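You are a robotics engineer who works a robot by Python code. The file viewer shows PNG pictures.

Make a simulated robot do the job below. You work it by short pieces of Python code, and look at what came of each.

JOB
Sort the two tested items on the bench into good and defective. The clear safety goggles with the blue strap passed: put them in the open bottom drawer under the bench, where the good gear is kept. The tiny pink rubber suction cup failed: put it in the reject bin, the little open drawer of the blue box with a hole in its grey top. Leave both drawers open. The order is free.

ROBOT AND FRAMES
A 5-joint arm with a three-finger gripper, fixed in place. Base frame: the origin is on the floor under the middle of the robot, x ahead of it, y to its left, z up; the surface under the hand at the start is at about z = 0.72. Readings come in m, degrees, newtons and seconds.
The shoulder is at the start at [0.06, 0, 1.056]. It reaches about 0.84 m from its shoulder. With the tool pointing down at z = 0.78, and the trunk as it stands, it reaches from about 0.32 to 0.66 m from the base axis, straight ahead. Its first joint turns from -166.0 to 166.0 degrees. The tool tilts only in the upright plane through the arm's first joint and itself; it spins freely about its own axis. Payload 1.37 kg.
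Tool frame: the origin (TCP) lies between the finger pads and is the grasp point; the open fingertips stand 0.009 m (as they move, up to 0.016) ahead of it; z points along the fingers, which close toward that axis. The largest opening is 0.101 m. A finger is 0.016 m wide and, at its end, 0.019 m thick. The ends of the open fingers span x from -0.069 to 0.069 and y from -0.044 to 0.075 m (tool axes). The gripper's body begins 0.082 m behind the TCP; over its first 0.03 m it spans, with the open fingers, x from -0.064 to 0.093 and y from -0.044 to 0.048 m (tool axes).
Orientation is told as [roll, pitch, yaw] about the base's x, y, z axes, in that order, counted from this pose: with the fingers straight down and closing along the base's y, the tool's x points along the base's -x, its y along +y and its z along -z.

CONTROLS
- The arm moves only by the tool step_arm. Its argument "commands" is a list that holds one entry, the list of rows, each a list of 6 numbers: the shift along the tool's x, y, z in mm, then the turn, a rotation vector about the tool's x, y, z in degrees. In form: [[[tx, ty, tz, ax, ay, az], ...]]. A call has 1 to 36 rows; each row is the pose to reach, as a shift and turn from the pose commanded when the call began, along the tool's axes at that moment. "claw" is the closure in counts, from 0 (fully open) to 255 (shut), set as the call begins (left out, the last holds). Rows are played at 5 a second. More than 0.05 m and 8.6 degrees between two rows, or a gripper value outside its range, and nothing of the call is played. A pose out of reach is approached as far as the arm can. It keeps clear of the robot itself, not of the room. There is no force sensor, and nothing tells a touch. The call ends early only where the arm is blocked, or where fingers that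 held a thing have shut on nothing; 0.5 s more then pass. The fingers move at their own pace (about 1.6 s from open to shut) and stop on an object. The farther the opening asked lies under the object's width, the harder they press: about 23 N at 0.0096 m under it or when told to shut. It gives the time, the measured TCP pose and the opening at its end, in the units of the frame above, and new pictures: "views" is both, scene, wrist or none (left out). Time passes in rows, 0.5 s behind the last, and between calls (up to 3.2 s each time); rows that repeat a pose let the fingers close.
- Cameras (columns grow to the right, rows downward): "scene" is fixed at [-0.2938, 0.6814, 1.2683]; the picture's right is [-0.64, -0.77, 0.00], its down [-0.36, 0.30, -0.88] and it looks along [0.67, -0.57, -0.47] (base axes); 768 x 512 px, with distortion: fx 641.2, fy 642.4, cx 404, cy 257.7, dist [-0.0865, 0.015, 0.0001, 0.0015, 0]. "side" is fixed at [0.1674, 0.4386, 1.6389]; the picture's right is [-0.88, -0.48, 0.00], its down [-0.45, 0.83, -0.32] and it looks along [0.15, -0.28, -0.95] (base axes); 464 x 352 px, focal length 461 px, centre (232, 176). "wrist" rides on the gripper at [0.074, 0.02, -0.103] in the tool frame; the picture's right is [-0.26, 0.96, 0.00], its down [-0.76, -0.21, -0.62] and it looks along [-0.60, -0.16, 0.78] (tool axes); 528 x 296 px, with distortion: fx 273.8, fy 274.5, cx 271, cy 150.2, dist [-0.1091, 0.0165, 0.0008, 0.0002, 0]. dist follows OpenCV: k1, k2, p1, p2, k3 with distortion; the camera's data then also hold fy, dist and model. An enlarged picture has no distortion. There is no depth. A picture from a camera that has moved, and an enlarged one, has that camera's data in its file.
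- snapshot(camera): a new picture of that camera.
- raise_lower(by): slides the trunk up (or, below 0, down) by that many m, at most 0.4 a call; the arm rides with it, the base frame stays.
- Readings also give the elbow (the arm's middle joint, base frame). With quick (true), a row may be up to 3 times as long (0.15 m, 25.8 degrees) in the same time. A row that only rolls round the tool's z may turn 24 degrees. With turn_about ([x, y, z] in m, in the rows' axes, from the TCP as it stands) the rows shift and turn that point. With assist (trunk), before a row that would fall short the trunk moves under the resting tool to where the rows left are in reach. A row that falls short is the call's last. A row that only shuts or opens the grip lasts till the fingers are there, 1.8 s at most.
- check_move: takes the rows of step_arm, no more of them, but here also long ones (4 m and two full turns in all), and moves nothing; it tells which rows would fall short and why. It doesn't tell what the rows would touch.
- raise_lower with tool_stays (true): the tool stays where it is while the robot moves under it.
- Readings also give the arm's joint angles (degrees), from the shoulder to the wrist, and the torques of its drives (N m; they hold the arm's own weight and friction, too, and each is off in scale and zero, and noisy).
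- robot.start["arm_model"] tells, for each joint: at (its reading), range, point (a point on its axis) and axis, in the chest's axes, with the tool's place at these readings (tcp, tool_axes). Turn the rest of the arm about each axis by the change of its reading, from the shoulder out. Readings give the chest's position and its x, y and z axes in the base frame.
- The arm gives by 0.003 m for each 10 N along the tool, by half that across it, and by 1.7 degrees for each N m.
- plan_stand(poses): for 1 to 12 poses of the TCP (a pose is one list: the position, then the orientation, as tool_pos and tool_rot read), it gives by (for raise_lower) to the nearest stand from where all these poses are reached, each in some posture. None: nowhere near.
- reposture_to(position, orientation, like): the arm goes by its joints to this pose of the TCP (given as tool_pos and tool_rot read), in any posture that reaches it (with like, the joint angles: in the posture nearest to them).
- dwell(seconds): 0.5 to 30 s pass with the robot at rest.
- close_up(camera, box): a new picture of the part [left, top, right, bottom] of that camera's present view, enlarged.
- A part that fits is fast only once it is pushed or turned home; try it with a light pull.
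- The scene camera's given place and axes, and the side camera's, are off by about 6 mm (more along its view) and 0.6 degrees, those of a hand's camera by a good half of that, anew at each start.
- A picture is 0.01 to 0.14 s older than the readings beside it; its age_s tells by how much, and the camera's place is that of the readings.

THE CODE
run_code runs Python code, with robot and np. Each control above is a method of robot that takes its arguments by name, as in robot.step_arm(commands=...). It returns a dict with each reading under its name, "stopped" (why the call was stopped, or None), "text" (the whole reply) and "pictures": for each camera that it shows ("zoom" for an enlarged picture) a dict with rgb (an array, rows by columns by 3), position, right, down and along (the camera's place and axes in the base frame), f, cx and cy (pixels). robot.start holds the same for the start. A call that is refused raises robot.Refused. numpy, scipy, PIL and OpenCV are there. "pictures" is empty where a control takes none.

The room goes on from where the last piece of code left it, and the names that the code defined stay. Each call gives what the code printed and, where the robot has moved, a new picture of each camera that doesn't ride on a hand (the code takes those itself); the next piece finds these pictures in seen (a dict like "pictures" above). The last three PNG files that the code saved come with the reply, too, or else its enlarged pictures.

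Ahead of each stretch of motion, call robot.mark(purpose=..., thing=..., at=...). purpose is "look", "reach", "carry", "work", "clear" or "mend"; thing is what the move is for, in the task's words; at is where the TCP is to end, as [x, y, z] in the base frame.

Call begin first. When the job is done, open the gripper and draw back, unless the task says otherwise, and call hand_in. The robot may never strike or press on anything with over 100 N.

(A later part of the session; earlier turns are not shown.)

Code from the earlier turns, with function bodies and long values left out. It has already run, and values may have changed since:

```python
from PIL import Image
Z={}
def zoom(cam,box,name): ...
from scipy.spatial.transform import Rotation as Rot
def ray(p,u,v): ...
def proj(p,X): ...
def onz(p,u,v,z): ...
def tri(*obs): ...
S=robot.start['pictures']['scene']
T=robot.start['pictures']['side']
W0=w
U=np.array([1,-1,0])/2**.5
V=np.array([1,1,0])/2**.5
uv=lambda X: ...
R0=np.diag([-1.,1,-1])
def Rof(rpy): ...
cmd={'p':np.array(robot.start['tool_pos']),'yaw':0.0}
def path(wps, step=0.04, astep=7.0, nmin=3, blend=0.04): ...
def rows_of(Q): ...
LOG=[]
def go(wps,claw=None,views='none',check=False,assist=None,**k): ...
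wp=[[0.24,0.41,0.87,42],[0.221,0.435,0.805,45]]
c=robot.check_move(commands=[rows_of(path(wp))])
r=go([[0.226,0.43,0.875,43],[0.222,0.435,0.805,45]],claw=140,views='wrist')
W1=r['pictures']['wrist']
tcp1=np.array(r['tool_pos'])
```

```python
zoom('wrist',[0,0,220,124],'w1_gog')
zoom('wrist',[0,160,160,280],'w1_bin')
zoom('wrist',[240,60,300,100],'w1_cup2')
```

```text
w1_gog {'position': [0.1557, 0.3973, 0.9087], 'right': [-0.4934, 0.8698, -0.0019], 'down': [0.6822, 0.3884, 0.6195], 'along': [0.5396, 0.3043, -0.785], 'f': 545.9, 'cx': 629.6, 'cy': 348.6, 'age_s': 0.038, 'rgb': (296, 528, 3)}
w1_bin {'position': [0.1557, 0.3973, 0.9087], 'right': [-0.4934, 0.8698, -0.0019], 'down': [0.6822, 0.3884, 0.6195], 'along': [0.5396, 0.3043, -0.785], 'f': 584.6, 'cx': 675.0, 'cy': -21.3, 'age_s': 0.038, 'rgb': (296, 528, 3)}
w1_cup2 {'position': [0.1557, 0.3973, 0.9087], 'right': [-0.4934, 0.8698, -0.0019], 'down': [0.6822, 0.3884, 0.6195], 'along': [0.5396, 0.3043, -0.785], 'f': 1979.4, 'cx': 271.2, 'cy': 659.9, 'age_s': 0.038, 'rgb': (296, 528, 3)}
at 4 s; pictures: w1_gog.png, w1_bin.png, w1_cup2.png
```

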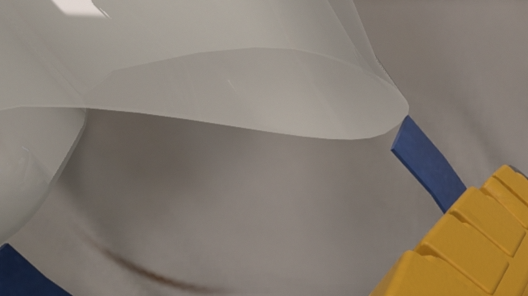

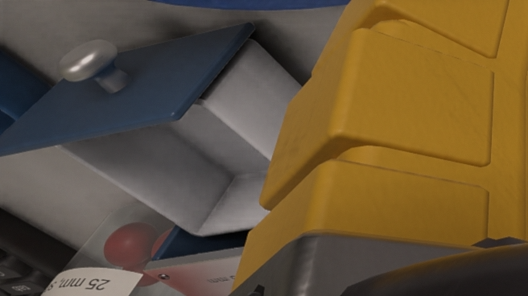

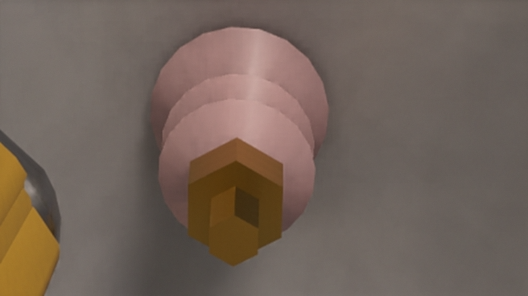

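```python
from scipy.optimize import least_squares
Z['S']=S;Z['T']=T;Z['W0']=W0;Z['W1']=W1
def camof(p):
    if np.allclose(p['position'],S['position']):return 0
    if np.allclose(p['position'],T['position']):return 1
    return 2
def corr(p,C):
    c=C[camof(p)];A=np.stack([p['right'],p['down'],p['along']],1)
    q=dict(p);q['position']=p['position']+A@c[:3];B=A@Rot.from_rotvec(c[3:]).as_matrix()
    q['right'],q['down'],q['along']=B.T;return q
WP={'cuptop':[('s_cup',334,177),('t_cup',222,191),('w1_cup2',234,240)],
'cupbase':[('s_cup',351.5,331),('t_cup',228.5,197),('w1_cup2',240,118)],
'screw1':[('s_bin',130,108),('t_bin',35,129),('W0',484,75.3)],
'screw2':[('s_bin',385,119),('t_bin',179,90),('W0',442,39),('w1_bin',164,276)],
'screw3':[('s_bin',298,258),('t_bin',208,226)],
'hole':[('s_bin',211,181),('t_bin',121,177),('W0',492,28)],
'foot':[('s_bin',170,440),('t_bin',168,292)],
'bftf':[('s_bin',663,144),('t_bin',332,48)],
'bftn':[('s_bin',595,294),('w1_bin',177,117)],
'bfbn':[('s_bin',609,431),('t_bin',378,210),('w1_bin',251,25)],
'knob':[('s_bin',690,284),('t_bin',383,122),('w1_bin',89,60)],
'strapnt':[('s_gog2',320,378),('t_gog',249,223),('w1_gog',391,150)],
'strapnb':[('s_gog2',336,435),('w1_gog',409,115)],
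'strapft':[('s_gog2',410,67),('t_gog',196,45)],
'y1':[('s1_body',625,164),('T',167,147),('W0',308.3,15)],
'y2':[('s1_body',633,111),('T',161,130),('W0',292.3,46)],
'floor':[('a',296,158),('b',104,304)],
'rail':[('a',440,390),('c',279,185)],
'plate':[('s_cup',583,404),('t_cup',401,233),('W1',282,16)],
}
P0=(np.array(robot.start['tool_pos']),Rof(robot.start['tool_rot']));P1=(tcp1,Rof(r['tool_rot']))
pose={'g_s':P0,'g_t':P0,'s1_body':P1,'w1_cup':P1,'s1_tips':P1}
names=list(WP)
def toolpts(g):
    a,ry,zz,rb,zb,ph,rr,rt,zt,rbody=g
    bs=lambda k:np.array([rb*np.cos(ph-k*np.pi/3),rb*np.sin(ph-k*np.pi/3),zb])
    tp=lambda an:np.array([rt*np.cos(np.radians(an)),rt*np.sin(np.radians(an)),zt])
    return [(np.array([-a,ry,zz]),[('g_s',279,242),('g_t',150,166),('s1_body',252,445)]),
    (np.array([a,ry,zz]),[('g_s',291,245),('g_t',168,171),('s1_body',289,447)]),
    (bs(0),[('g_s',281,158),('g_t',139,117),('s1_body',248,299)]),
    (bs(1),[('g_s',373,163),('g_t',240,118),('s1_body',436,256)]),
    (bs(2),[('g_s',453,152)]),
    (tp(90),[('w1_cup',332,146)]),(tp(-30),[('w1_cup',166,102),('s1_tips',468,166)]),(tp(210),[('w1_cup',206,256)])]
SIL=[('g_s',290,76,6),('g_s',431,73,6),('s1_body',157,105,6),('s1_body',428,87,6),('g_s',460,155,9),('s1_body',492,210,9),('s1_body',119,215,9)]
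def ang(p,u,v,X):
    o,d=ray(p,u,v);e=(X-o);e=e-d*(e@d);return e
def res(x):
    C=x[:18].reshape(3,6);g=x[18:28];X=x[28:].reshape(-1,3);out=[]
    cache={}
    def cz(n):
        if n not in cache: cache[n]=corr(Z[n],C)
        return cache[n]
    for i,n in enumerate(names):
        for c,u,v in WP[n]:
            p=cz(c);sg=np.hypot(0.0004,np.linalg.norm(X[i]-p['position'])/p['f']*(0.7 if p['f']<500 else 1.3))
            out+=list(ang(p,u,v,X[i])/sg)
    for t,obs in toolpts(g):
        for c,u,v in obs: out+=list(ang(cz(c),u,v,pose[c][0]+pose[c][1]@t)/0.0007)
    for c,u,v,k in SIL:
        o,d=ray(cz(c),u,v);n=np.cross(d,pose[c][1][:,2]);n/=np.linalg.norm(n)
        out.append((abs((o-pose[c][0])@n)-g[k])/0.0005)
    for k,f in enumerate((1,1,0.55)):
        out+=list(C[k,:3]/(np.array([.004,.004,.007])*f))+list(C[k,3:]/(np.radians(0.4)*f))
    return np.array(out)
def solve():
    global CC,PX,G,names
    names=list(WP)
    x0=np.r_[np.zeros(18),[0.004,0.048,-0.085,0.044,-0.12,np.pi/2,0.032,0.022,0.013,0.044],np.concatenate([tri(*[(Z[c],u,v) for c,u,v in WP[n]])[0] for n in names])]
    s=least_squares(res,x0,loss='soft_l1',x_scale=0.003)
    CC=s.x[:18].reshape(3,6);G=s.x[18:28];PX=dict(zip(names,s.x[28:].reshape(-1,3)))
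    print('rms',np.sqrt(np.mean(s.fun**2)),'max',abs(s.fun).max());print(np.c_[CC[:,:3]*1000,np.degrees(CC[:,3:])]);print(G)
    cov=np.linalg.inv(s.jac.T@s.jac);sd=np.sqrt(np.diag(cov))[28:].reshape(-1,3)
    for n,e in zip(names,sd):print(n,PX[n],uv(PX[n]),e)
solve()
cz=lambda n:corr(Z[n],CC)
```

```text
rms 0.5629299765847869 max 2.9930427897893046
[[ 0.1478  2.3751 -7.0654  0.4677  0.2878  0.44  ]
 [-1.5981 -2.069  -4.5056  0.0807 -0.2435  0.0606]
 [ 0.4427 -1.4017 -2.3129 -0.0921 -0.0688  0.1146]]
[ 0.0045  0.0456 -0.0879  0.044  -0.1256  1.6036  0.0313  0.0251  0.0171  0.0436]
cuptop [0.226  0.4332 0.7457] [-0.1466  0.4661  0.7457] [0.0009 0.0005 0.0031]
cupbase [0.226  0.4336 0.717 ] [-0.1468  0.4664  0.717 ] [0.0009 0.0006 0.0032]
screw1 [0.5846 0.3839 0.7799] [0.1419 0.6848 0.7799] [0.0015 0.001  0.0033]
screw2 [0.5239 0.3228 0.7789] [0.1421 0.5987 0.7789] [0.0013 0.0008 0.0032]
screw3 [0.4632 0.3835 0.7791] [0.0564 0.5988 0.7791] [0.0014 0.0009 0.0033]
hole [0.5235 0.3837 0.7794] [0.0988 0.6415 0.7794] [0.0014 0.0009 0.0032]
foot [0.4818 0.4258 0.7212] [0.0396 0.6418 0.7212] [0.0017 0.001  0.0034]
bftf [0.4606 0.2557 0.7718] [0.1448 0.5065 0.7718] [0.0015 0.001  0.0034]
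bftn [0.393  0.3221 0.7741] [0.0502 0.5057 0.7741] [0.0051 0.0023 0.0046]
bfbn [0.3961 0.3208 0.722 ] [0.0533 0.5069 0.722 ] [0.0015 0.0009 0.0034]
knob [0.4159 0.2762 0.7475] [0.0988 0.4894 0.7475] [0.0014 0.0009 0.0033]
strapnt [0.2279 0.3643 0.7605] [-0.0964  0.4188  0.7605] [0.0016 0.0009 0.0035]
strapnb [0.2257 0.3621 0.7402] [-0.0964  0.4156  0.7402] [0.0015 0.0009 0.0035]
strapft [0.3358 0.2558 0.761 ] [0.0566 0.4183 0.761 ] [0.0015 0.0011 0.0034]
y1 [0.4732 0.1774 0.7298] [0.2092 0.4601 0.7298] [0.0016 0.001  0.0034]
y2 [0.5068 0.1495 0.7292] [0.2527 0.4641 0.7292] [0.0017 0.0011 0.0035]
floor [ 0.4467 -0.5097  0.0647] [ 0.6763 -0.0446  0.0647] [0.0051 0.0083 0.011 ]
rail [ 0.1992 -0.2821  0.2067] [ 0.3403 -0.0586  0.2067] [0.003  0.0051 0.0079]
plate [0.1835 0.4207 0.7264] [-0.1677  0.4273  0.7264] [0.001  0.0006 0.0032]
at 4 s; pictures: none, as the robot has not moved
```

```python
def tool_ray(n,u,v):
    o,d=ray(cz(n),u,v);p,R=pose[n];return R.T@(o-p),R.T@d
def oncyl(n,u,v,rad):
    o,d=tool_ray(n,u,v);a=d[:2]@d[:2];b=2*o[:2]@d[:2];c=o[:2]@o[:2]-rad**2
    t=(-b-np.sqrt(b*b-4*a*c))/2/a;return o+t*d
def onfinger(n,u,v,an,off):
    o,d=tool_ray(n,u,v);e=np.array([np.cos(np.radians(an)),np.sin(np.radians(an)),0]);nn=np.array([-e[1],e[0],0])
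    off=off*np.sign(o@nn);X=o+d*(off-o@nn)/(d@nn);return np.array([X@e,X[2]])
for px in [(370,437),(180,419),(440,410),(480,375)]: print('body',oncyl('s1_body',*px,0.0430))
for px in [(468,166),(485,181),(497,166),(520,173),(563,157),(570,147),(580,5)]: print('f2 scene',px,onfinger('s1_tips',*px,-30,0.008))
for px in [(437,362),(459,358),(464,275),(457,240),(447,217),(428,280)]: 
    pose['g_s1']=P1;print('f2 scene',px,onfinger('g_s1',*px,-30,0.008))
pose['W1']=P1
for px in [(162,97),(98,38),(62,60),(5,128)]: print('f2 wrist',px,onfinger('w1_cup',*px,-30,0.008))
for px in [(350,135),(418,113),(445,150),(476,183)]: print('f1 wrist',px,onfinger('w1_cup',*px,90,0.008))
for px in [(266,475),(275,467),(240,460)]: print('open f1',px,onfinger('g_s',*px,90,0.008))
for px in [(497,461),(490,453),(520,443)]: print('open f2',px,onfinger('g_s',*px,-30,0.008))
```

```text
body [ 0.021   0.0375 -0.0848]
body [-0.0261  0.0342 -0.0851]
body [ 0.0349  0.0252 -0.0844]
body [ 0.0415  0.0111 -0.0851]
f2 scene (468, 166) [0.0231 0.01  ]
f2 scene (485, 181) [0.0263 0.0151]
f2 scene (497, 166) [0.0291 0.0122]
f2 scene (520, 173) [0.0337 0.0157]
f2 scene (563, 157) [0.0429 0.015 ]
f2 scene (570, 147) [0.0446 0.0129]
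f2 scene (580, 5) [ 0.0493 -0.022 ]
f2 scene (437, 362) [0.032  0.0125]
f2 scene (459, 358) [0.0448 0.0143]
f2 scene (464, 275) [ 0.0518 -0.0412]
f2 scene (457, 240) [ 0.0496 -0.0651]
f2 scene (447, 217) [ 0.0452 -0.0812]
f2 scene (428, 280) [ 0.0316 -0.0444]
f2 wrist (162, 97) [0.0287 0.0056]
f2 wrist (98, 38) [0.0452 0.0073]
f2 wrist (62, 60) [ 0.0489 -0.0101]
f2 wrist (5, 128) [ 0.0507 -0.0364]
f1 wrist (350, 135) [0.0288 0.0084]
f1 wrist (418, 113) [0.0442 0.0109]
f1 wrist (445, 150) [ 0.0453 -0.0056]
f1 wrist (476, 183) [ 0.0473 -0.018 ]
open f1 (266, 475) [0.0692 0.0121]
open f1 (275, 467) [0.0639 0.0094]
open f1 (240, 460) [0.0825 0.0021]
open f2 (497, 461) [0.0654 0.0128]
open f2 (490, 453) [0.062  0.0093]
open f2 (520, 443) [0.077 0.003]
at 4 s; pictures: none, as the robot has not moved
```

```python
robot.mark(purpose='reach',thing='tiny pink rubber suction cup',at=[0.2265,0.4335,0.7375])
r=go([[0.2265,0.4335,0.7375,45]],step=0.025,views='wrist')
W2=r['pictures']['wrist'];Z['W2']=W2;P2=(np.array(r['tool_pos']),Rof(r['tool_rot']))
zoom('wrist',[170,45,400,180],'w2_cup');pose['w2_cup']=P2
zoom('scene',[205,385,360,490],'s2_tips');pose['s2_tips']=P2
print(proj(cz('w2_cup'),[PX['cuptop'],PX['cupbase'],[*P2[0][:2],0.7457],[*P2[0][:2],0.717]]))
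```

```text
time_s: 5.2
tool_pos: [0.2285, 0.4336, 0.737]
tool_rot: [-0.1, 0.1, 44.9]
grip_width: 0.0453
joint angles: [-68.8, 60.6, 0.0, 92.2, 0.0, 27.4, 23.9]
joint torques: [-0.3, -14.11, 0.35, -4.7, -0.09, -0.17, -0.06]
elbow: [0.1723, 0.2896, 1.1889]
joints allow a turn about the tool's z of: [140.0, -190.0]
trunk travel left (down, up): [-0.455, 0.135]
chest position: [-0.0001, 0.0035, 1.0555]
chest axes: [[1.0, 0.0, 0.0006], [0.0, 1.0, -0.0021], [-0.0006, 0.0021, 1.0]]
stopped None cmd {'p': array([0.2265, 0.4335, 0.7375]), 'yaw': np.float64(45.0)}
w2_cup {'position': [0.1607, 0.3951, 0.8416], 'right': [-0.4929, 0.8701, -0.0024], 'down': [0.6812, 0.3876, 0.6211], 'along': [0.5413, 0.3045, -0.7838], 'f': 578.9, 'cx': 232.0, 'cy': 231.7, 'age_s': 0.052, 'rgb': (296, 528, 3)}
s2_tips {'position': [-0.2938, 0.6814, 1.2683], 'right': [-0.6436, -0.7653, 0.0], 'down': [-0.3614, 0.3039, -0.8815], 'along': [0.6746, -0.5674, -0.4722], 'f': 3007.7, 'cx': 964.7, 'cy': -598.5, 'age_s': 0.077, 'rgb': (512, 768, 3)}
[[236.4732 235.6965]
 [237.255  165.3418]
 [232.1134 244.3151]
 [232.331  172.7146]]
at 5 s; pictures: scene, side, w2_cup.png, s2_tips.png
```

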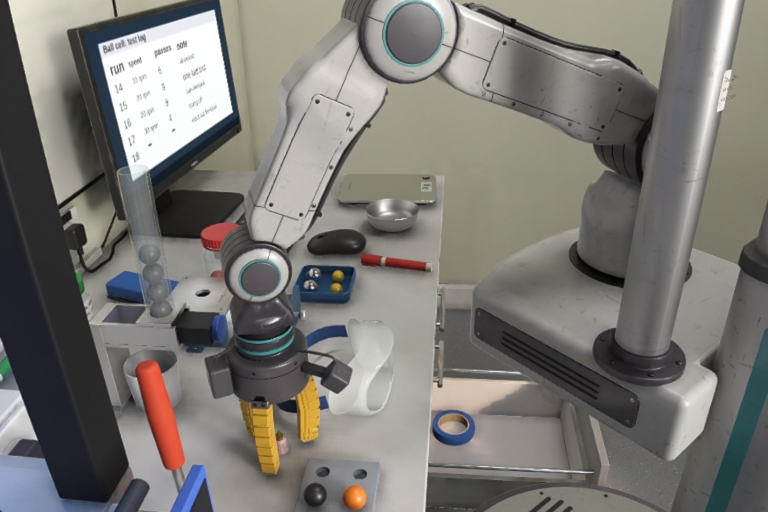

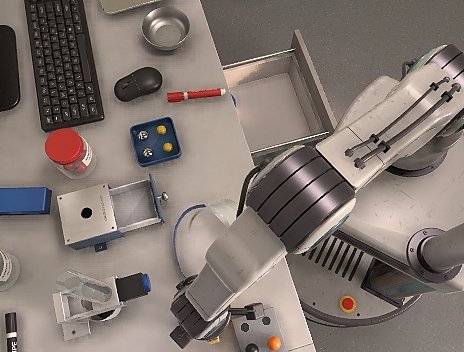

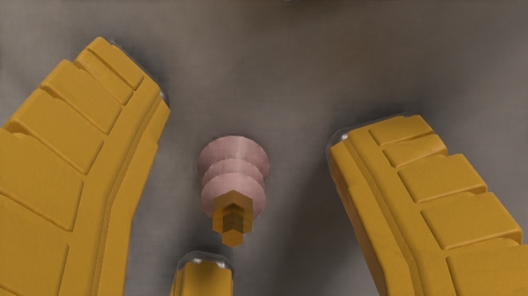

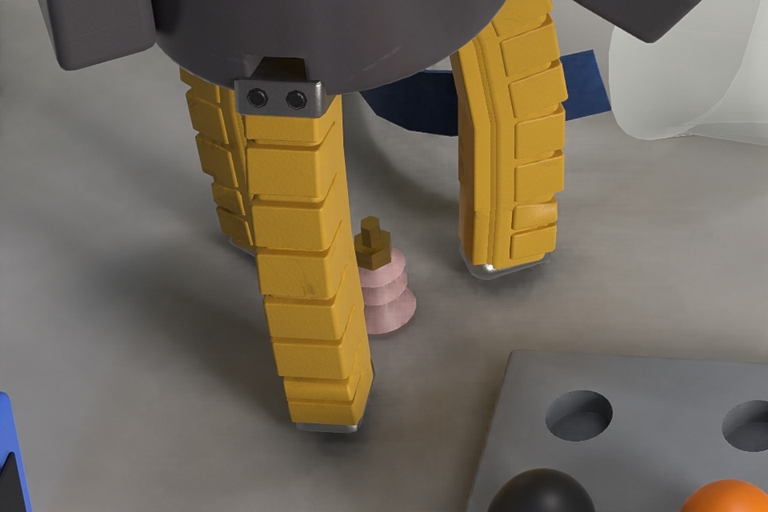

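```python
def grip(c,views='wrist',n=1):
    r=robot.step_arm(commands=[[[0,0,0,0,0,0]]*n],claw=c,views=views);print(r['text']);LOG.append(r);return r
r=grip(234)
P3=(np.array(r['tool_pos']),Rof(r['tool_rot']))
zoom('wrist',[170,60,400,195],'w3_cup');pose['w3_cup']=P3
zoom('scene',[205,385,360,490],'s3_tips');pose['s3_tips']=P3
Z['W3']=r['pictures']['wrist'];pose['W3']=P3
Image.fromarray(Z['W3']['rgb']).resize((1056,592),Image.LANCZOS).save('w.png')
```

```text
time_s: 6.4
tool_pos: [0.2272, 0.4323, 0.7383]
tool_rot: [-0.2, 0.2, 44.9]
grip_width: 0.01
joint angles: [-68.7, 60.5, 0.0, 92.2, 0.0, 27.4, 23.9]
joint torques: [0.14, -14.51, 0.41, -4.58, 0.01, -0.1, -0.01]
elbow: [0.1723, 0.2896, 1.1889]
joints allow a turn about the tool's z of: [140.0, -190.0]
trunk travel left (down, up): [-0.455, 0.135]
chest position: [-0.0001, 0.0035, 1.0555]
chest axes: [[1.0, 0.0, 0.0006], [0.0, 1.0, -0.002], [-0.0006, 0.002, 1.0]]
w3_cup {'position': [0.1609, 0.3946, 0.8417], 'right': [-0.4928, 0.8701, -0.0028], 'down': [0.6814, 0.3879, 0.6207], 'along': [0.5412, 0.304, -0.784], 'f': 581.8, 'cx': 232.0, 'cy': 198.6, 'age_s': 0.056, 'rgb': (296, 528, 3)}
s3_tips {'position': [-0.2938, 0.6814, 1.2683], 'right': [-0.6436, -0.7653, 0.0], 'down': [-0.3614, 0.3039, -0.8815], 'along': [0.6746, -0.5674, -0.4722], 'f': 3007.7, 'cx': 964.7, 'cy': -598.5, 'age_s': 0.081, 'rgb': (512, 768, 3)}
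at 6 s; pictures: scene, side, w3_cup.png, s3_tips.png, w.png
```

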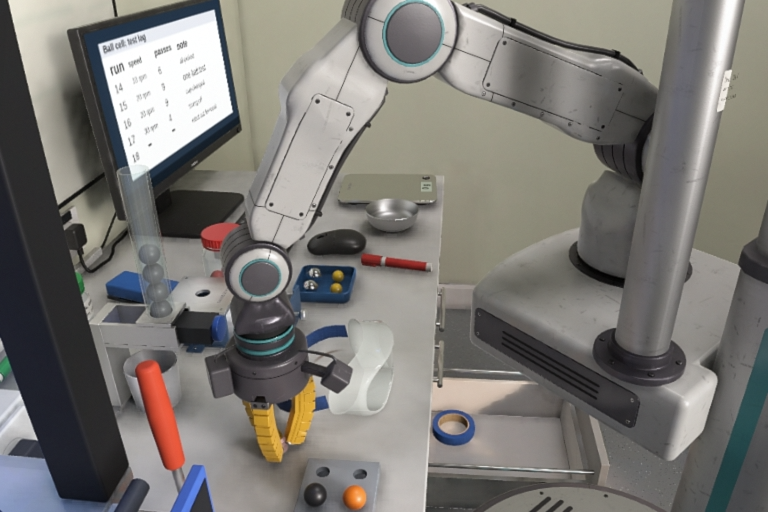

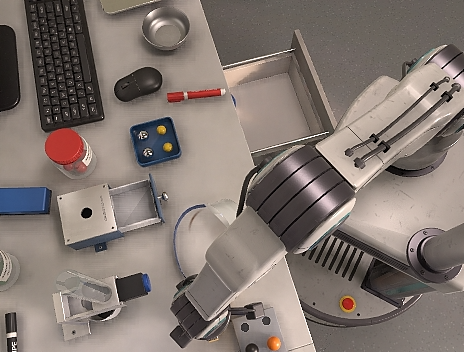

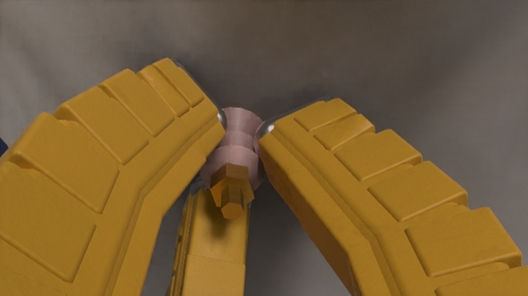

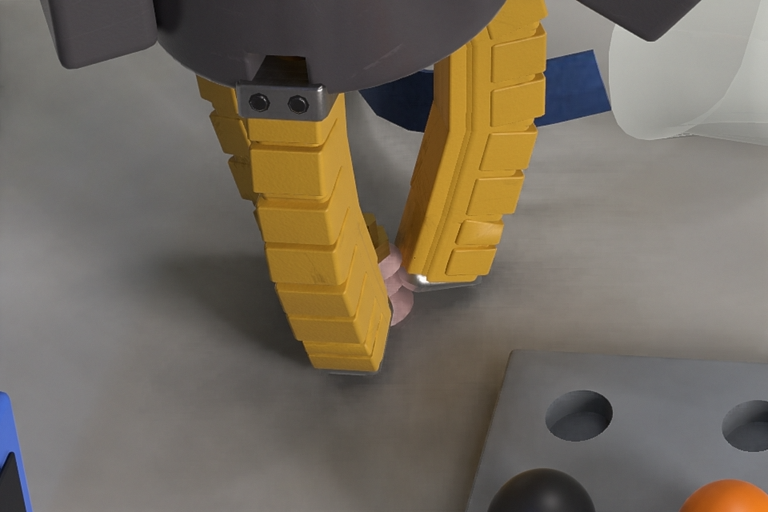

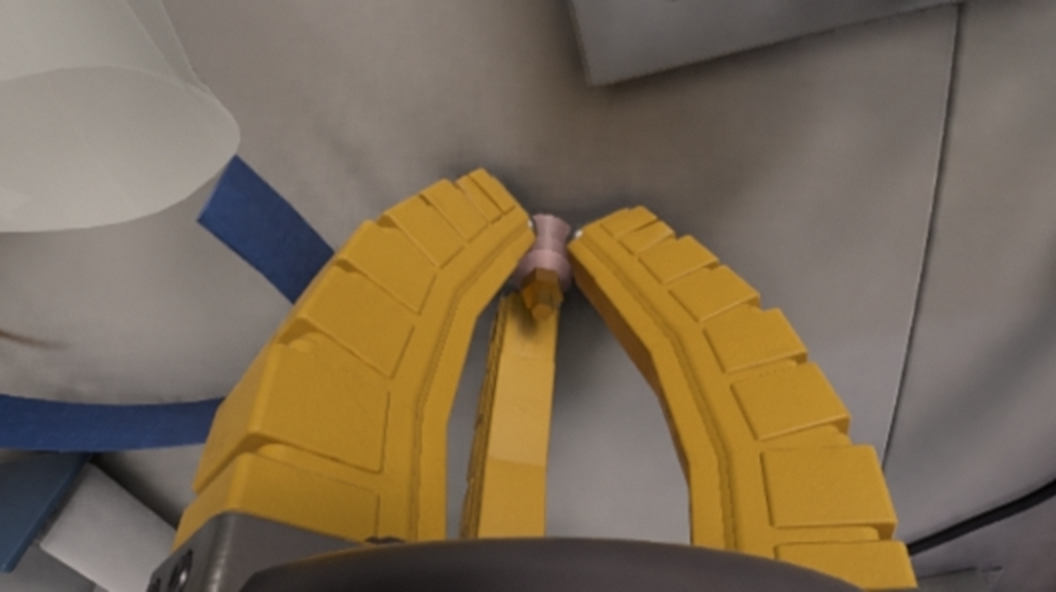

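```python
for px in [(478,287),(490,273),(502,238),(515,210),(528,167),(545,112),(547,65),(546,15)]: print('f2',px,onfinger('s3_tips',*px,-30,0.008))
tb=cz('t_bin');sb=cz('s_bin')
for nm,a,b in [('far front inner top',(628,188),(321,68)),('near front inner top',(580,320),(352,191))]:
    X,e=tri((sb,*a),(tb,*b));print(nm,uv(X),e)
for z in (0.758,0.762,0.766):
    print(z,'far rim',uv(onz(tb,200,99,z)),uv(onz(sb,400,178,z)),'near rim',uv(onz(tb,226,226,z)),uv(onz(sb,330,311,z)))
for z in (0.721,0.724,0.727):
    print(z,'floor far',uv(onz(tb,208,120,z)),uv(onz(sb,410,262,z)),uv(onz(sb,590,270,z)))
print('box edge',uv(onz(tb,188,78,0.779)),uv(onz(tb,223,235,0.779)))
print('plate inner',uv(onz(tb,329,50,0.772)),uv(onz(tb,365,186,0.772)))
print('jar lid',tri((cz('S'),223,234),(cz('T'),64,146)))
print('button',tri((sb,289,348),(cz('t_gog'),61,229)))
```

```text
f2 (478, 287) [0.0229 0.0189]
f2 (490, 273) [0.0263 0.0157]
f2 (502, 238) [0.0303 0.0056]
f2 (515, 210) [ 0.0344 -0.002 ]
f2 (528, 167) [ 0.0387 -0.0144]
f2 (545, 112) [ 0.0444 -0.0299]
f2 (547, 65) [ 0.046  -0.0442]
f2 (546, 15) [ 0.0469 -0.0595]
far front inner top [0.1394 0.5175 0.7578] [0.0007, 0.0007]
near front inner top [0.0593 0.5153 0.7584] [0.0012, 0.0012]
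0.758 far rim [0.1409 0.5918 0.758 ] [0.1398 0.5954 0.758 ] near rim [0.0594 0.5926 0.758 ] [0.0597 0.5928 0.758 ]
0.762 far rim [0.1394 0.5911 0.762 ] [0.1332 0.5929 0.762 ] near rim [0.0583 0.5919 0.762 ] [0.0538 0.5903 0.762 ]
0.766 far rim [0.1379 0.5903 0.766 ] [0.1267 0.5903 0.766 ] near rim [0.0572 0.5912 0.766 ] [0.0478 0.5878 0.766 ]
0.721 floor far [0.1397 0.5965 0.721 ] [0.1459 0.5984 0.721 ] [0.1453 0.536  0.721 ]
0.724 floor far [0.1386 0.5959 0.724 ] [0.1413 0.5966 0.724 ] [0.1407 0.5346 0.724 ]
0.727 floor far [0.1375 0.5954 0.727 ] [0.1367 0.5949 0.727 ] [0.1361 0.5331 0.727 ]
box edge [0.1479 0.5922 0.779 ] [0.0488 0.5915 0.779 ]
plate inner [0.1441 0.5083 0.772 ] [0.056 0.507 0.772]
jar lid (array([0.6243, 0.2957, 0.8133]), [0.0002, 0.0002])
button (array([0.3393, 0.4391, 0.8341]), [0.0001, 0.0001])
at 6 s; pictures: none, as the robot has not moved
```

```python
zs=np.array([-0.06,-0.046,-0.032,-0.0164,-0.004,0.0036,0.0137,0.016]);Rs=np.array([0.047,0.046,0.0444,0.0387,0.0344,0.0303,0.0263,0.023])
def clearance(yaw,ztcp,dr):
    zz=np.linspace(-0.06,0.016,77);RR=np.interp(zz,zs,Rs)+dr*np.interp(zz,[-0.085,-0.035,0.008,0.016],[0,0.4,1,1.1])
    pts=[]
    for an in (90,210,330):
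        a=np.radians(an+yaw);e=np.array([np.cos(a),np.sin(a),0]);n=np.array([-e[1],e[0],0])
        for s_ in(-1,1):
            X=RR[:,None]*e+s_*0.008*n;pts.append(np.c_[X@U,X@V,ztcp-zz])
    p=np.vstack(pts);rim=p[p[:,2]<=0.7585];pl=p[p[:,2]<=0.772];bx=p[p[:,2]<=0.779]
    ulo,uhi=0.0597-rim[:,0].min(),0.1392-rim[:,0].max()
    vlo,vhi=max(0.5115-rim[:,1].min(),0.509-pl[:,1].min()),0.592-bx[:,1].max()
    return (uhi-ulo)/2,(vhi-vlo)/2,(uhi+ulo)/2,(vhi+vlo)/2
for zt in (0.745,0.749,0.753,0.757):
    for yaw in (55,60,65,70,75): print(zt,yaw,np.round(clearance(yaw,zt,0.0045),4))
```

```text
0.745 55 [ 0.0029 -0.0015  0.104   0.547 ]
0.745 60 [ 0.0018 -0.0007  0.1029  0.5457]
0.745 65 [0.0011 0.0004 0.1018 0.5444]
0.745 70 [0.0007 0.0018 0.1006 0.5432]
0.745 75 [0.0005 0.0034 0.0994 0.5421]
0.749 55 [ 0.0038 -0.0007  0.1038  0.5469]
0.749 60 [0.0028 0.0001 0.1028 0.5456]
0.749 65 [0.0021 0.0012 0.1017 0.5444]
0.749 70 [0.0016 0.0025 0.1006 0.5432]
0.749 75 [0.0015 0.004  0.0994 0.5422]
0.753 55 [0.0047 0.0004 0.1037 0.547 ]
0.753 60 [0.0037 0.0011 0.1026 0.5458]
0.753 65 [0.003  0.0021 0.1016 0.5446]
0.753 70 [0.0026 0.0034 0.1005 0.5435]
0.753 75 [0.0025 0.0049 0.0995 0.5425]
0.757 55 [0.0061 0.0014 0.1034 0.5471]
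0.757 60 [0.0052 0.0021 0.1024 0.5459]
0.757 65 [0.0045 0.0031 0.1014 0.5448]
0.757 70 [0.0041 0.0044 0.1004 0.5437]
0.757 75 [0.004  0.0059 0.0994 0.5427]
at 6 s; pictures: none, as the robot has not moved
```

```python
def xy(u,v): return (u*U+v*V)[:2]
B=xy(0.0994,0.5425);print(B)
robot.mark(purpose='carry',thing='tiny pink rubber suction cup',at=[float(B[0]),float(B[1]),0.752])
r=go([[0.2265,0.4335,0.825,48],[0.325,0.33,0.84,62],[B[0],B[1],0.835,75],[B[0],B[1],0.80,75]],views='wrist',step=0.035)
P4=(np.array(r['tool_pos']),Rof(r['tool_rot']))
Z['W4']=r['pictures']['wrist'];pose['W4']=P4
Image.fromarray(Z['W4']['rgb']).resize((1056,592),Image.LANCZOS).save('w.png')
zoom('scene',[180,235,350,355],'s4');pose['s4']=P4
zoom('wrist',[140,0,420,158],'w4');pose['w4']=P4
```

```text
[0.4539 0.3133]
time_s: 9.6
tool_pos: [0.4548, 0.312, 0.7989]
tool_rot: [-0.2, -0.1, 75.2]
grip_width: 0.01
joint angles: [-38.2, 57.0, 0.0, 81.8, 0.0, 41.1, -36.8]
joint torques: [0.06, -15.21, 0.54, -5.76, 0.01, -0.18, 0.01]
elbow: [0.2958, 0.1849, 1.2113]
joints allow a turn about the tool's z of: [200.0, -130.0]
trunk travel left (down, up): [-0.455, 0.135]
chest position: [0.0005, 0.0011, 1.0568]
chest axes: [[1.0, 0.0, -0.0001], [0.0, 1.0, -0.0016], [0.0001, 0.0016, 1.0]]
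stopped None cmd {'p': array([0.4539, 0.3133, 0.8   ]), 'yaw': np.float64(75.0)}
s4 {'position': [-0.2938, 0.6814, 1.2683], 'right': [-0.6436, -0.7653, 0.0], 'down': [-0.3614, 0.3039, -0.8815], 'along': [0.6746, -0.5674, -0.4722], 'f': 2704.2, 'cx': 977.2, 'cy': 96.8, 'age_s': 0.09, 'rgb': (512, 768, 3)}
w4 {'position': [0.4154, 0.2469, 0.902], 'right': [-0.8644, 0.5029, -0.0006], 'down': [0.3934, 0.6772, 0.6217], 'along': [0.3131, 0.5372, -0.7832], 'f': 480.2, 'cx': 246.1, 'cy': 282.1, 'age_s': 0.031, 'rgb': (296, 528, 3)}
at 10 s; pictures: scene, side, w.png, s4.png, w4.png
```

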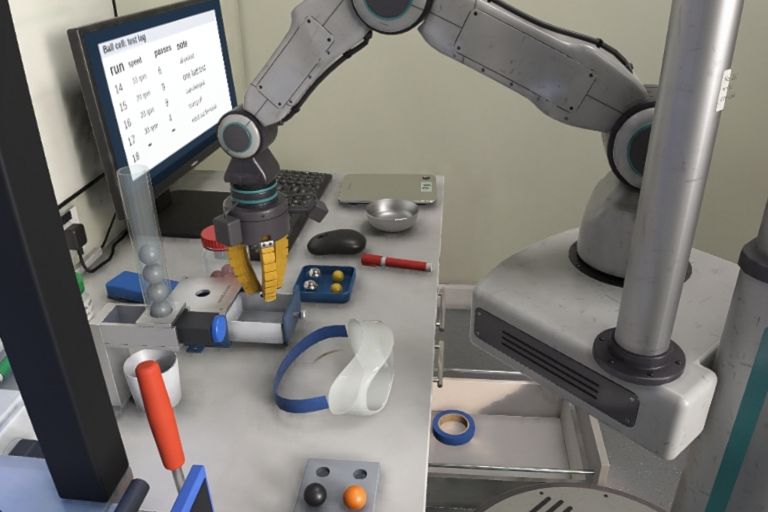

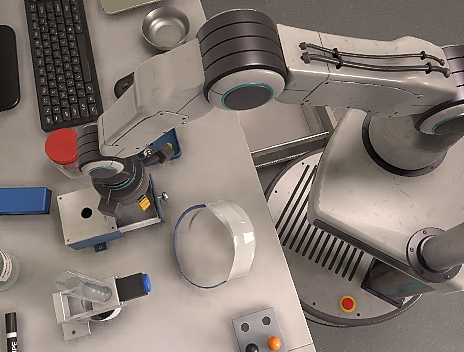

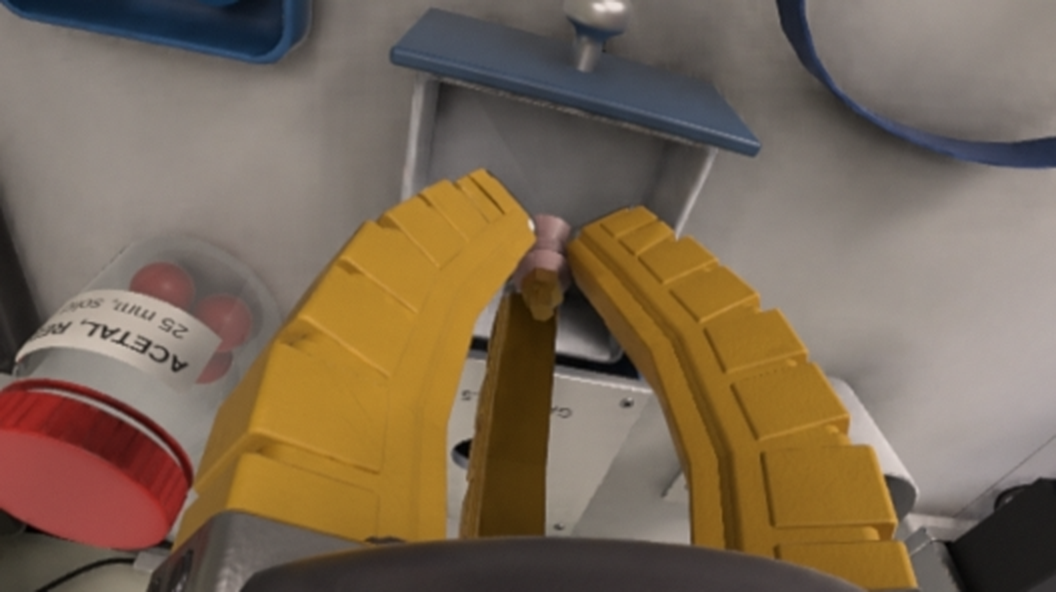

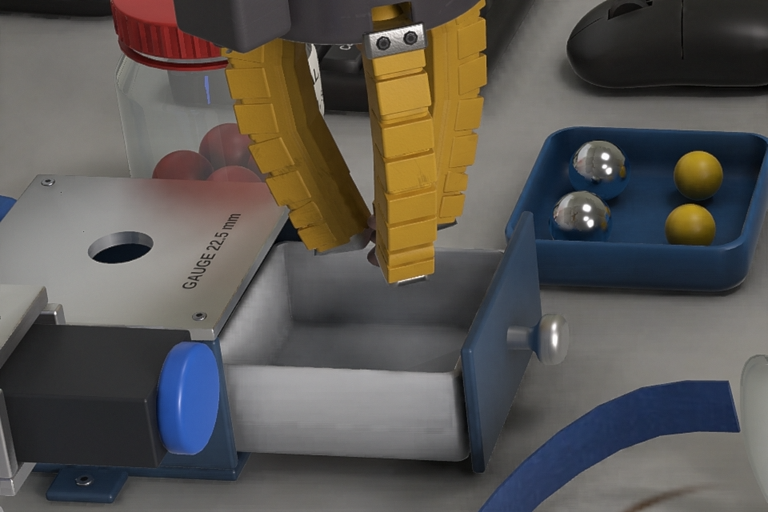

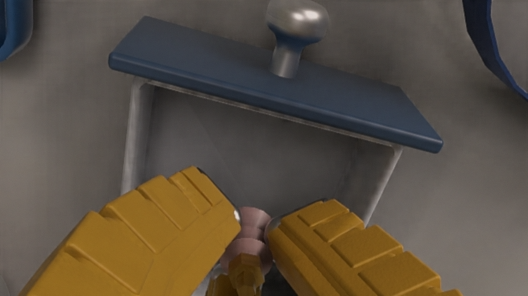

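```python
print('tcp',uv(P4[0]),'cmd',uv(cmd['p']))
p=cz('w4');q=cz('W4')
print('cam in tool',P4[1].T@(Z['W4']['position']-cmd['p']), P1[1].T@(W1['position']-np.array([0.222,0.435,0.805])),P2[1].T@(W2['position']-np.array([0.2265,0.4335,0.7375])),P0[1].T@(W0['position']-P0[0]))
print('plate top',uv(onz(p,110,66,0.772)),uv(onz(p,440,152,0.772)))
print('rim far',uv(onz(p,133,82,0.758)),uv(onz(p,123,190,0.758)),'near',uv(onz(p,399,152,0.758)),uv(onz(p,367,222,0.758)))
print('screw3',uv(onz(q,313.7,201.3,0.7791)),uv(PX['screw3']))
print('box edge',uv(onz(q,280,185,0.779)),uv(onz(q,322,193,0.779)),uv(onz(q,236,179,0.779)))
print('screws pred',proj(cz('s4'),[cmd['p']+P4[1]@np.array([s_*G[0],G[1],G[2]]) for s_ in(-1,1)]),'seen (383,43),(410,37)')
pose['s4']=(cmd['p'].copy(),P4[1])
for px in [(316,254),(303,243),(282,207),(252,160),(234,103),(226,70),(366,248),(370,232)]: print('f3',px,onfinger('s4',*px,210,0.008))
```

```text
tcp [0.101  0.5422 0.7989] cmd [0.0994 0.5425 0.8   ]
cam in tool [ 0.0739  0.0199 -0.1022] [ 0.0738  0.0199 -0.1036] [ 0.0739  0.0191 -0.104 ] [ 0.0727  0.0206 -0.1022]
plate top [0.1447 0.5069 0.772 ] [0.0513 0.5064 0.772 ]
rim far [0.1406 0.5141 0.758 ] [0.14   0.5498 0.758 ] near [0.0566 0.5141 0.758 ] [0.056  0.5406 0.758 ]
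screw3 [0.0549 0.5969 0.7791] [0.0564 0.5988 0.7791]
box edge [0.0815 0.5875 0.779 ] [0.0524 0.5878 0.779 ] [0.1099 0.5894 0.779 ]
screws pred [[385.1232  33.8875]
 [412.8875  28.3933]] seen (383,43),(410,37)
f3 (316, 254) [0.0257 0.0162]
f3 (303, 243) [0.0298 0.0119]
f3 (282, 207) [ 0.0355 -0.0023]
f3 (252, 160) [ 0.0437 -0.0206]
f3 (234, 103) [ 0.0471 -0.0425]
f3 (226, 70) [ 0.0482 -0.0551]
f3 (366, 248) [0.0076 0.013 ]
f3 (370, 232) [0.0055 0.0064]
at 10 s; pictures: none, as the robot has not moved
```

```python
B=xy(0.0989,0.5407)
robot.mark(purpose='carry',thing='tiny pink rubber suction cup',at=[float(B[0]),float(B[1]),0.753])
r=go([[B[0],B[1],0.753,75]],views='wrist',step=0.02)
P5=(cmd['p'].copy(),Rof(r['tool_rot']))
Z['W5']=r['pictures']['wrist'];pose['W5']=P5
Image.fromarray(Z['W5']['rgb']).resize((1056,592),Image.LANCZOS).save('w.png')
zoom('scene',[180,235,350,355],'s5');pose['s5']=P5
zoom('side',[80,150,190,240],'t5')
```

```text
time_s: 11.1
tool_pos: [0.4535, 0.3111, 0.7529]
tool_rot: [-0.2, -0.1, 75.1]
grip_width: 0.01
joint angles: [-38.2, 62.5, 0.0, 81.1, 0.0, 36.2, -36.8]
joint torques: [-0.47, -15.12, 0.62, -5.92, 0.04, 0.01, 0.08]
elbow: [0.3069, 0.1953, 1.1807]
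joints allow a turn about the tool's z of: [200.0, -130.0]
trunk travel left (down, up): [-0.455, 0.135]
chest position: [0.0005, 0.0011, 1.0568]
chest axes: [[1.0, 0.0, -0.0001], [0.0, 1.0, -0.0016], [0.0001, 0.0016, 1.0]]
stopped None cmd {'p': array([0.4523, 0.3124, 0.753 ]), 'yaw': np.float64(75.0)}
s5 {'position': [-0.2938, 0.6814, 1.2683], 'right': [-0.6436, -0.7653, 0.0], 'down': [-0.3614, 0.3039, -0.8815], 'along': [0.6746, -0.5674, -0.4722], 'f': 2704.2, 'cx': 977.2, 'cy': 96.8, 'age_s': 0.077, 'rgb': (512, 768, 3)}
t5 {'position': [0.1674, 0.4386, 1.6389], 'right': [-0.8772, -0.4801, 0.0], 'down': [-0.4548, 0.831, -0.3202], 'along': [0.1537, -0.2809, -0.9474], 'f': 1804.5, 'cx': 611.4, 'cy': 101.7, 'age_s': 0.039, 'rgb': (352, 464, 3)}
at 11 s; pictures: scene, side, w.png, s5.png, t5.png
```

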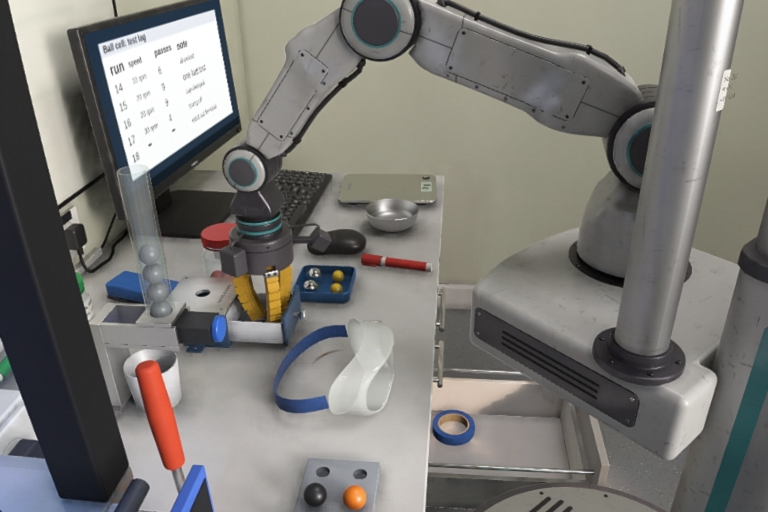

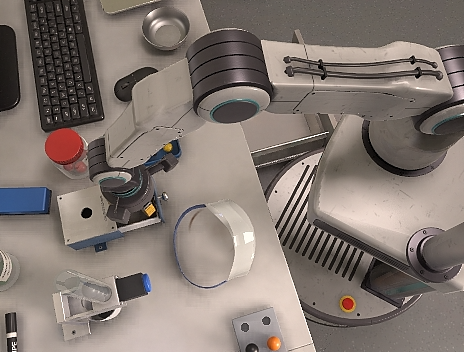

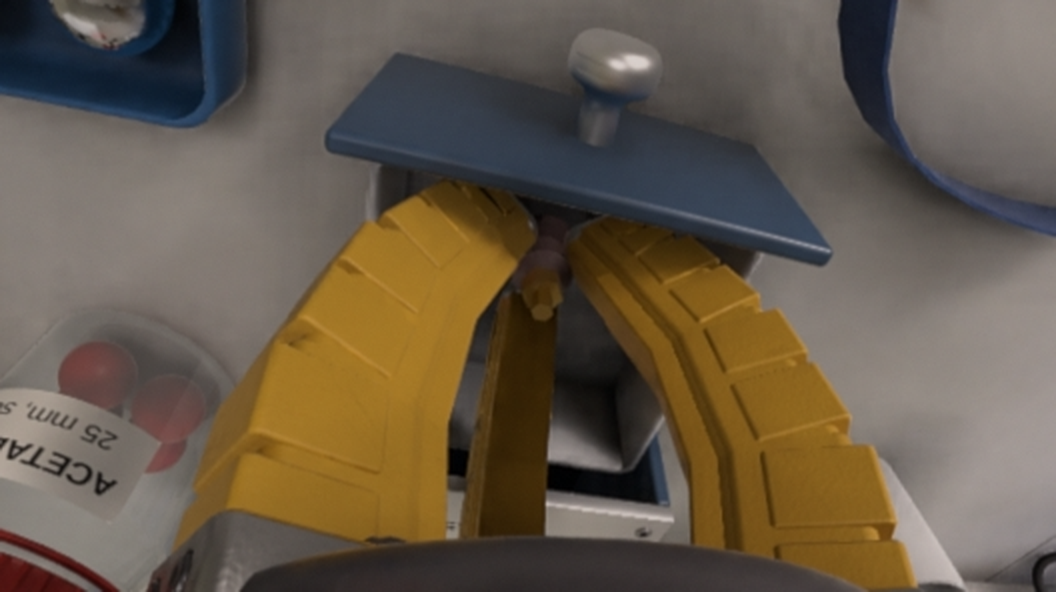

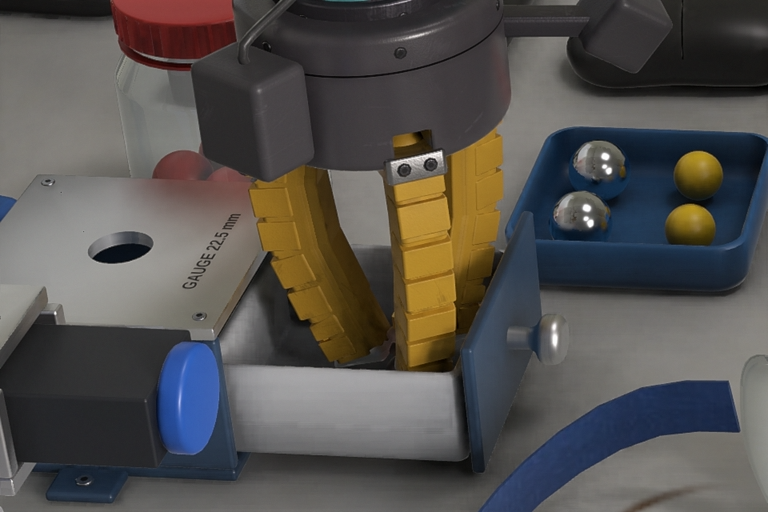

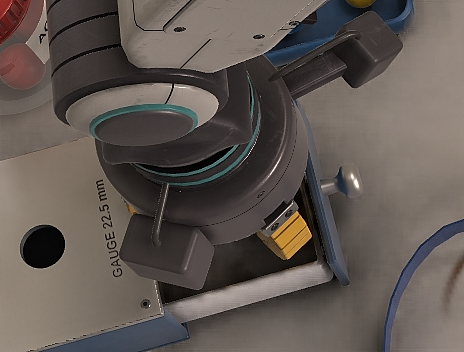

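```python
robot.mark(purpose='clear',thing='tiny pink rubber suction cup',at=[float(B[0]),float(B[1]),0.83])
r=grip(203)
Image.fromarray(r['pictures']['wrist']['rgb']).resize((1056,592),Image.LANCZOS).save('w.png')
zoom('wrist',[190,80,360,190],'w6')
zoom('side',[190,190,275,290],'t_gog2')
```

```text
time_s: 11.8
tool_pos: [0.453, 0.3114, 0.7526]
tool_rot: [-0.2, -0.1, 75.1]
grip_width: 0.0206
joint angles: [-38.3, 62.6, 0.0, 81.1, 0.0, 36.2, -36.8]
joint torques: [-0.28, -15.4, 0.07, -5.72, 0.01, -0.08, 0.01]
elbow: [0.3073, 0.1975, 1.1789]
joints allow a turn about the tool's z of: [200.0, -130.0]
trunk travel left (down, up): [-0.455, 0.135]
chest position: [0.0005, 0.0011, 1.0568]
chest axes: [[1.0, 0.0, -0.0001], [0.0, 1.0, -0.0016], [0.0001, 0.0016, 1.0]]
w6 {'position': [0.4141, 0.2463, 0.8556], 'right': [-0.8638, 0.504, -0.0025], 'down': [0.3935, 0.6773, 0.6217], 'along': [0.3149, 0.536, -0.7832], 'f': 726.5, 'cx': 252.9, 'cy': 189.5, 'age_s': 0.037, 'rgb': (296, 528, 3)}
t_gog2 {'position': [0.1674, 0.4386, 1.6389], 'right': [-0.8772, -0.4801, 0.0], 'down': [-0.4548, 0.831, -0.3202], 'along': [0.1537, -0.2809, -0.9474], 'f': 1624.0, 'cx': 230.2, 'cy': -49.3, 'age_s': 0.058, 'rgb': (352, 464, 3)}
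at 12 s; pictures: scene, side, w.png, w6.png, t_gog2.png
```

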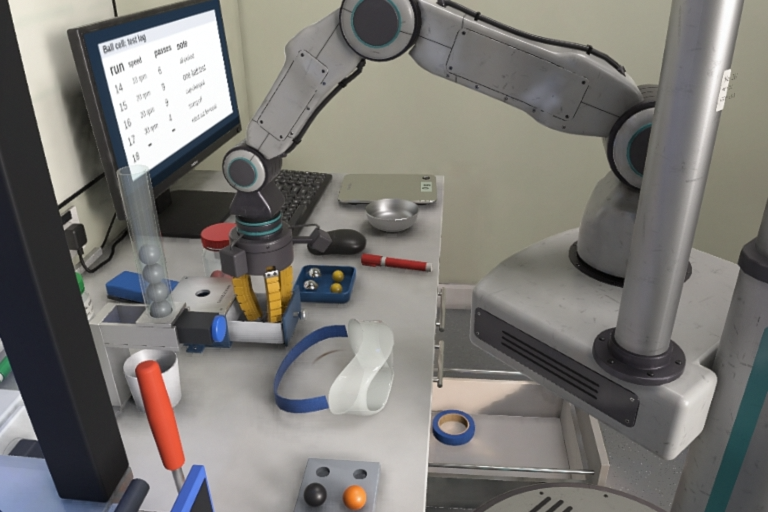

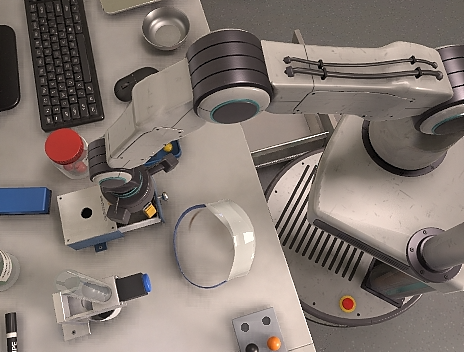

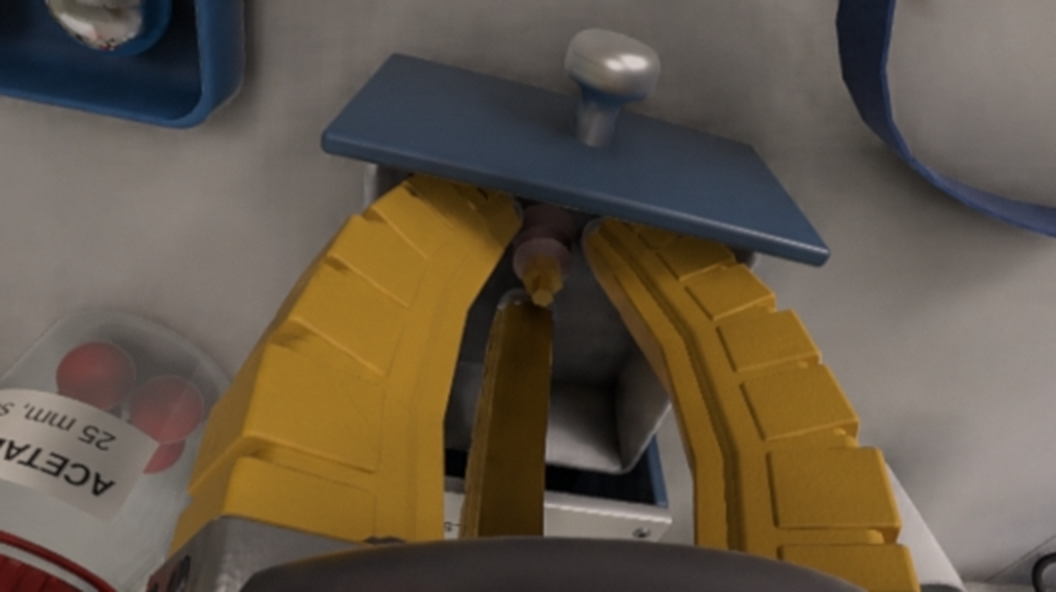

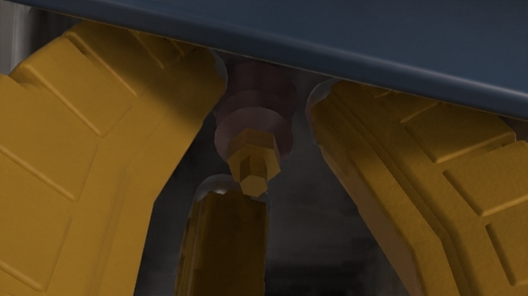

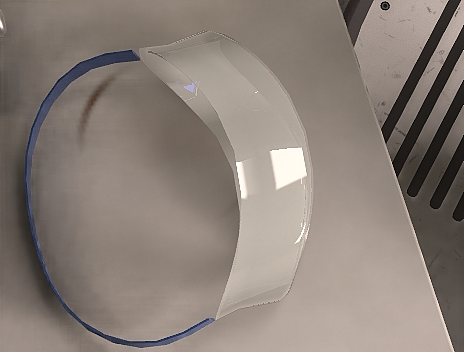

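```python
def d2poly(q,P):
    P=np.array(P,float);best=1e9
    for a,b in zip(P[:-1],P[1:]):
        t=np.clip((q-a)@(b-a)/((b-a)@(b-a)),0,1);best=min(best,np.linalg.norm(a+t*(b-a)-q))
    return best
def match(tp,sp):
    for px in tp:
        zz=np.arange(0.75,0.82,0.0005);X=np.array([onz(cz('t_gog2'),*px,z) for z in zz]);q=proj(cz('s_gog2'),X)
        d=[d2poly(a,sp) for a in q];i=int(np.argmin(d));print(px,uv(X[i]),round(d[i],1))
match([(170,85),(200,115),(222,150),(235,180),(240,220),(233,265),(222,300)],[(445,40),(470,55),(487,90),(490,130),(478,165),(455,200),(420,240),(385,285),(355,325),(337,370)])
print()
match([(250,58),(283,97),(301,137),(310,180),(309,230),(300,265)],[(570,48),(600,65),(618,100),(622,140),(605,195),(575,240),(540,290),(510,340),(503,380)])
```

```text
(170, 85) [0.0234 0.4049 0.793 ] 13.5
(200, 115) [-0.0005  0.3946  0.8085] 0.2
(222, 150) [-0.0145  0.387   0.773 ] 0.2
(235, 180) [-0.0344  0.3854  0.7845] 0.0
(240, 220) [-0.0562  0.389   0.7885] 0.3
(233, 265) [-0.0772  0.399   0.7845] 0.1
(222, 300) [-0.0918  0.4094  0.775 ] 0.1

(250, 58) [0.0269 0.3589 0.788 ] 0.4
(283, 97) [0.0058 0.346  0.767 ] 0.0
(301, 137) [-0.0214  0.3445  0.7815] 0.0
(310, 180) [-0.0456  0.347   0.7845] 0.0
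(309, 230) [-0.0707  0.3553  0.783 ] 0.4
(300, 265) [-0.0857  0.3645  0.7735] 0.3
at 12 s; pictures: none, as the robot has not moved
```

```python
def path(wps,step=0.04,astep=7.0,nmin=3,blend=0.04,slow_end=None,slow_start=None):
    P=np.array([[*cmd['p'],cmd['yaw']]]+[list(x) for x in wps],float)
    pts=[P[0]]
    for i in range(1,len(P)-1):
        a,b,c=P[i-1],P[i],P[i+1]
        la,lc=np.linalg.norm((b-a)[:3]),np.linalg.norm((c-b)[:3])
        p0=b+(a-b)*min(blend/la,0.5);p2=b+(c-b)*min(blend/lc,0.5)
        for t in np.linspace(0,1,12): pts.append((1-t)**2*p0+2*t*(1-t)*b+t*t*p2)
    pts.append(P[-1]);pts=np.array(pts)
    pts=np.vstack([np.linspace(a,b,40,endpoint=False) for a,b in zip(pts[:-1],pts[1:])]+[pts[-1:]])
    d=np.diff(pts,axis=0);dl=np.linalg.norm(d[:,:3],axis=1);l=np.cumsum(dl);st=np.full(len(dl),step)
    if slow_end: st=np.minimum(st,np.interp(l[-1]-l,[slow_end[0],slow_end[0]+0.06],[slow_end[1],step]))
    if slow_start: st=np.minimum(st,np.interp(l,[slow_start[0],slow_start[0]+0.06],[slow_start[1],step]))
    ds=np.maximum(dl/st,abs(d[:,3])/astep)+1e-9
    s=np.r_[0,np.cumsum(ds)];L=s[-1]
    n=max(nmin,int(np.ceil(L+2)))
    wv=np.minimum(1,np.minimum(np.arange(1,n+1),np.arange(n,0,-1))/3.)
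    q=np.cumsum(wv)/wv.sum()*L
    return np.stack([np.interp(q,s,pts[:,k]) for k in range(4)],1)
robot.mark(purpose='clear',thing='tiny pink rubber suction cup',at=[float(B[0]),float(B[1]),0.815])
r=go([[B[0],B[1],0.815,75]],step=0.03,views='wrist')
Image.fromarray(r['pictures']['wrist']['rgb']).resize((1056,592),Image.LANCZOS).save('w.png')
```

```text
time_s: 13.3
tool_pos: [0.4527, 0.3105, 0.8157]
tool_rot: [-0.2, -0.1, 75.1]
grip_width: 0.0206
joint angles: [-38.2, 54.8, 0.0, 82.9, 0.0, 42.2, -36.8]
joint torques: [0.07, -14.73, 0.07, -6.02, 0.08, 0.08, -0.03]
elbow: [0.2923, 0.1833, 1.2235]
joints allow a turn about the tool's z of: [200.0, -130.0]
trunk travel left (down, up): [-0.455, 0.135]
chest position: [0.0005, 0.0011, 1.0568]
chest axes: [[1.0, 0.0, -0.0001], [0.0, 1.0, -0.0016], [0.0001, 0.0016, 1.0]]
stopped None cmd {'p': array([0.4523, 0.3124, 0.815 ]), 'yaw': np.float64(75.0)}
at 13 s; pictures: scene, side, w.png
```

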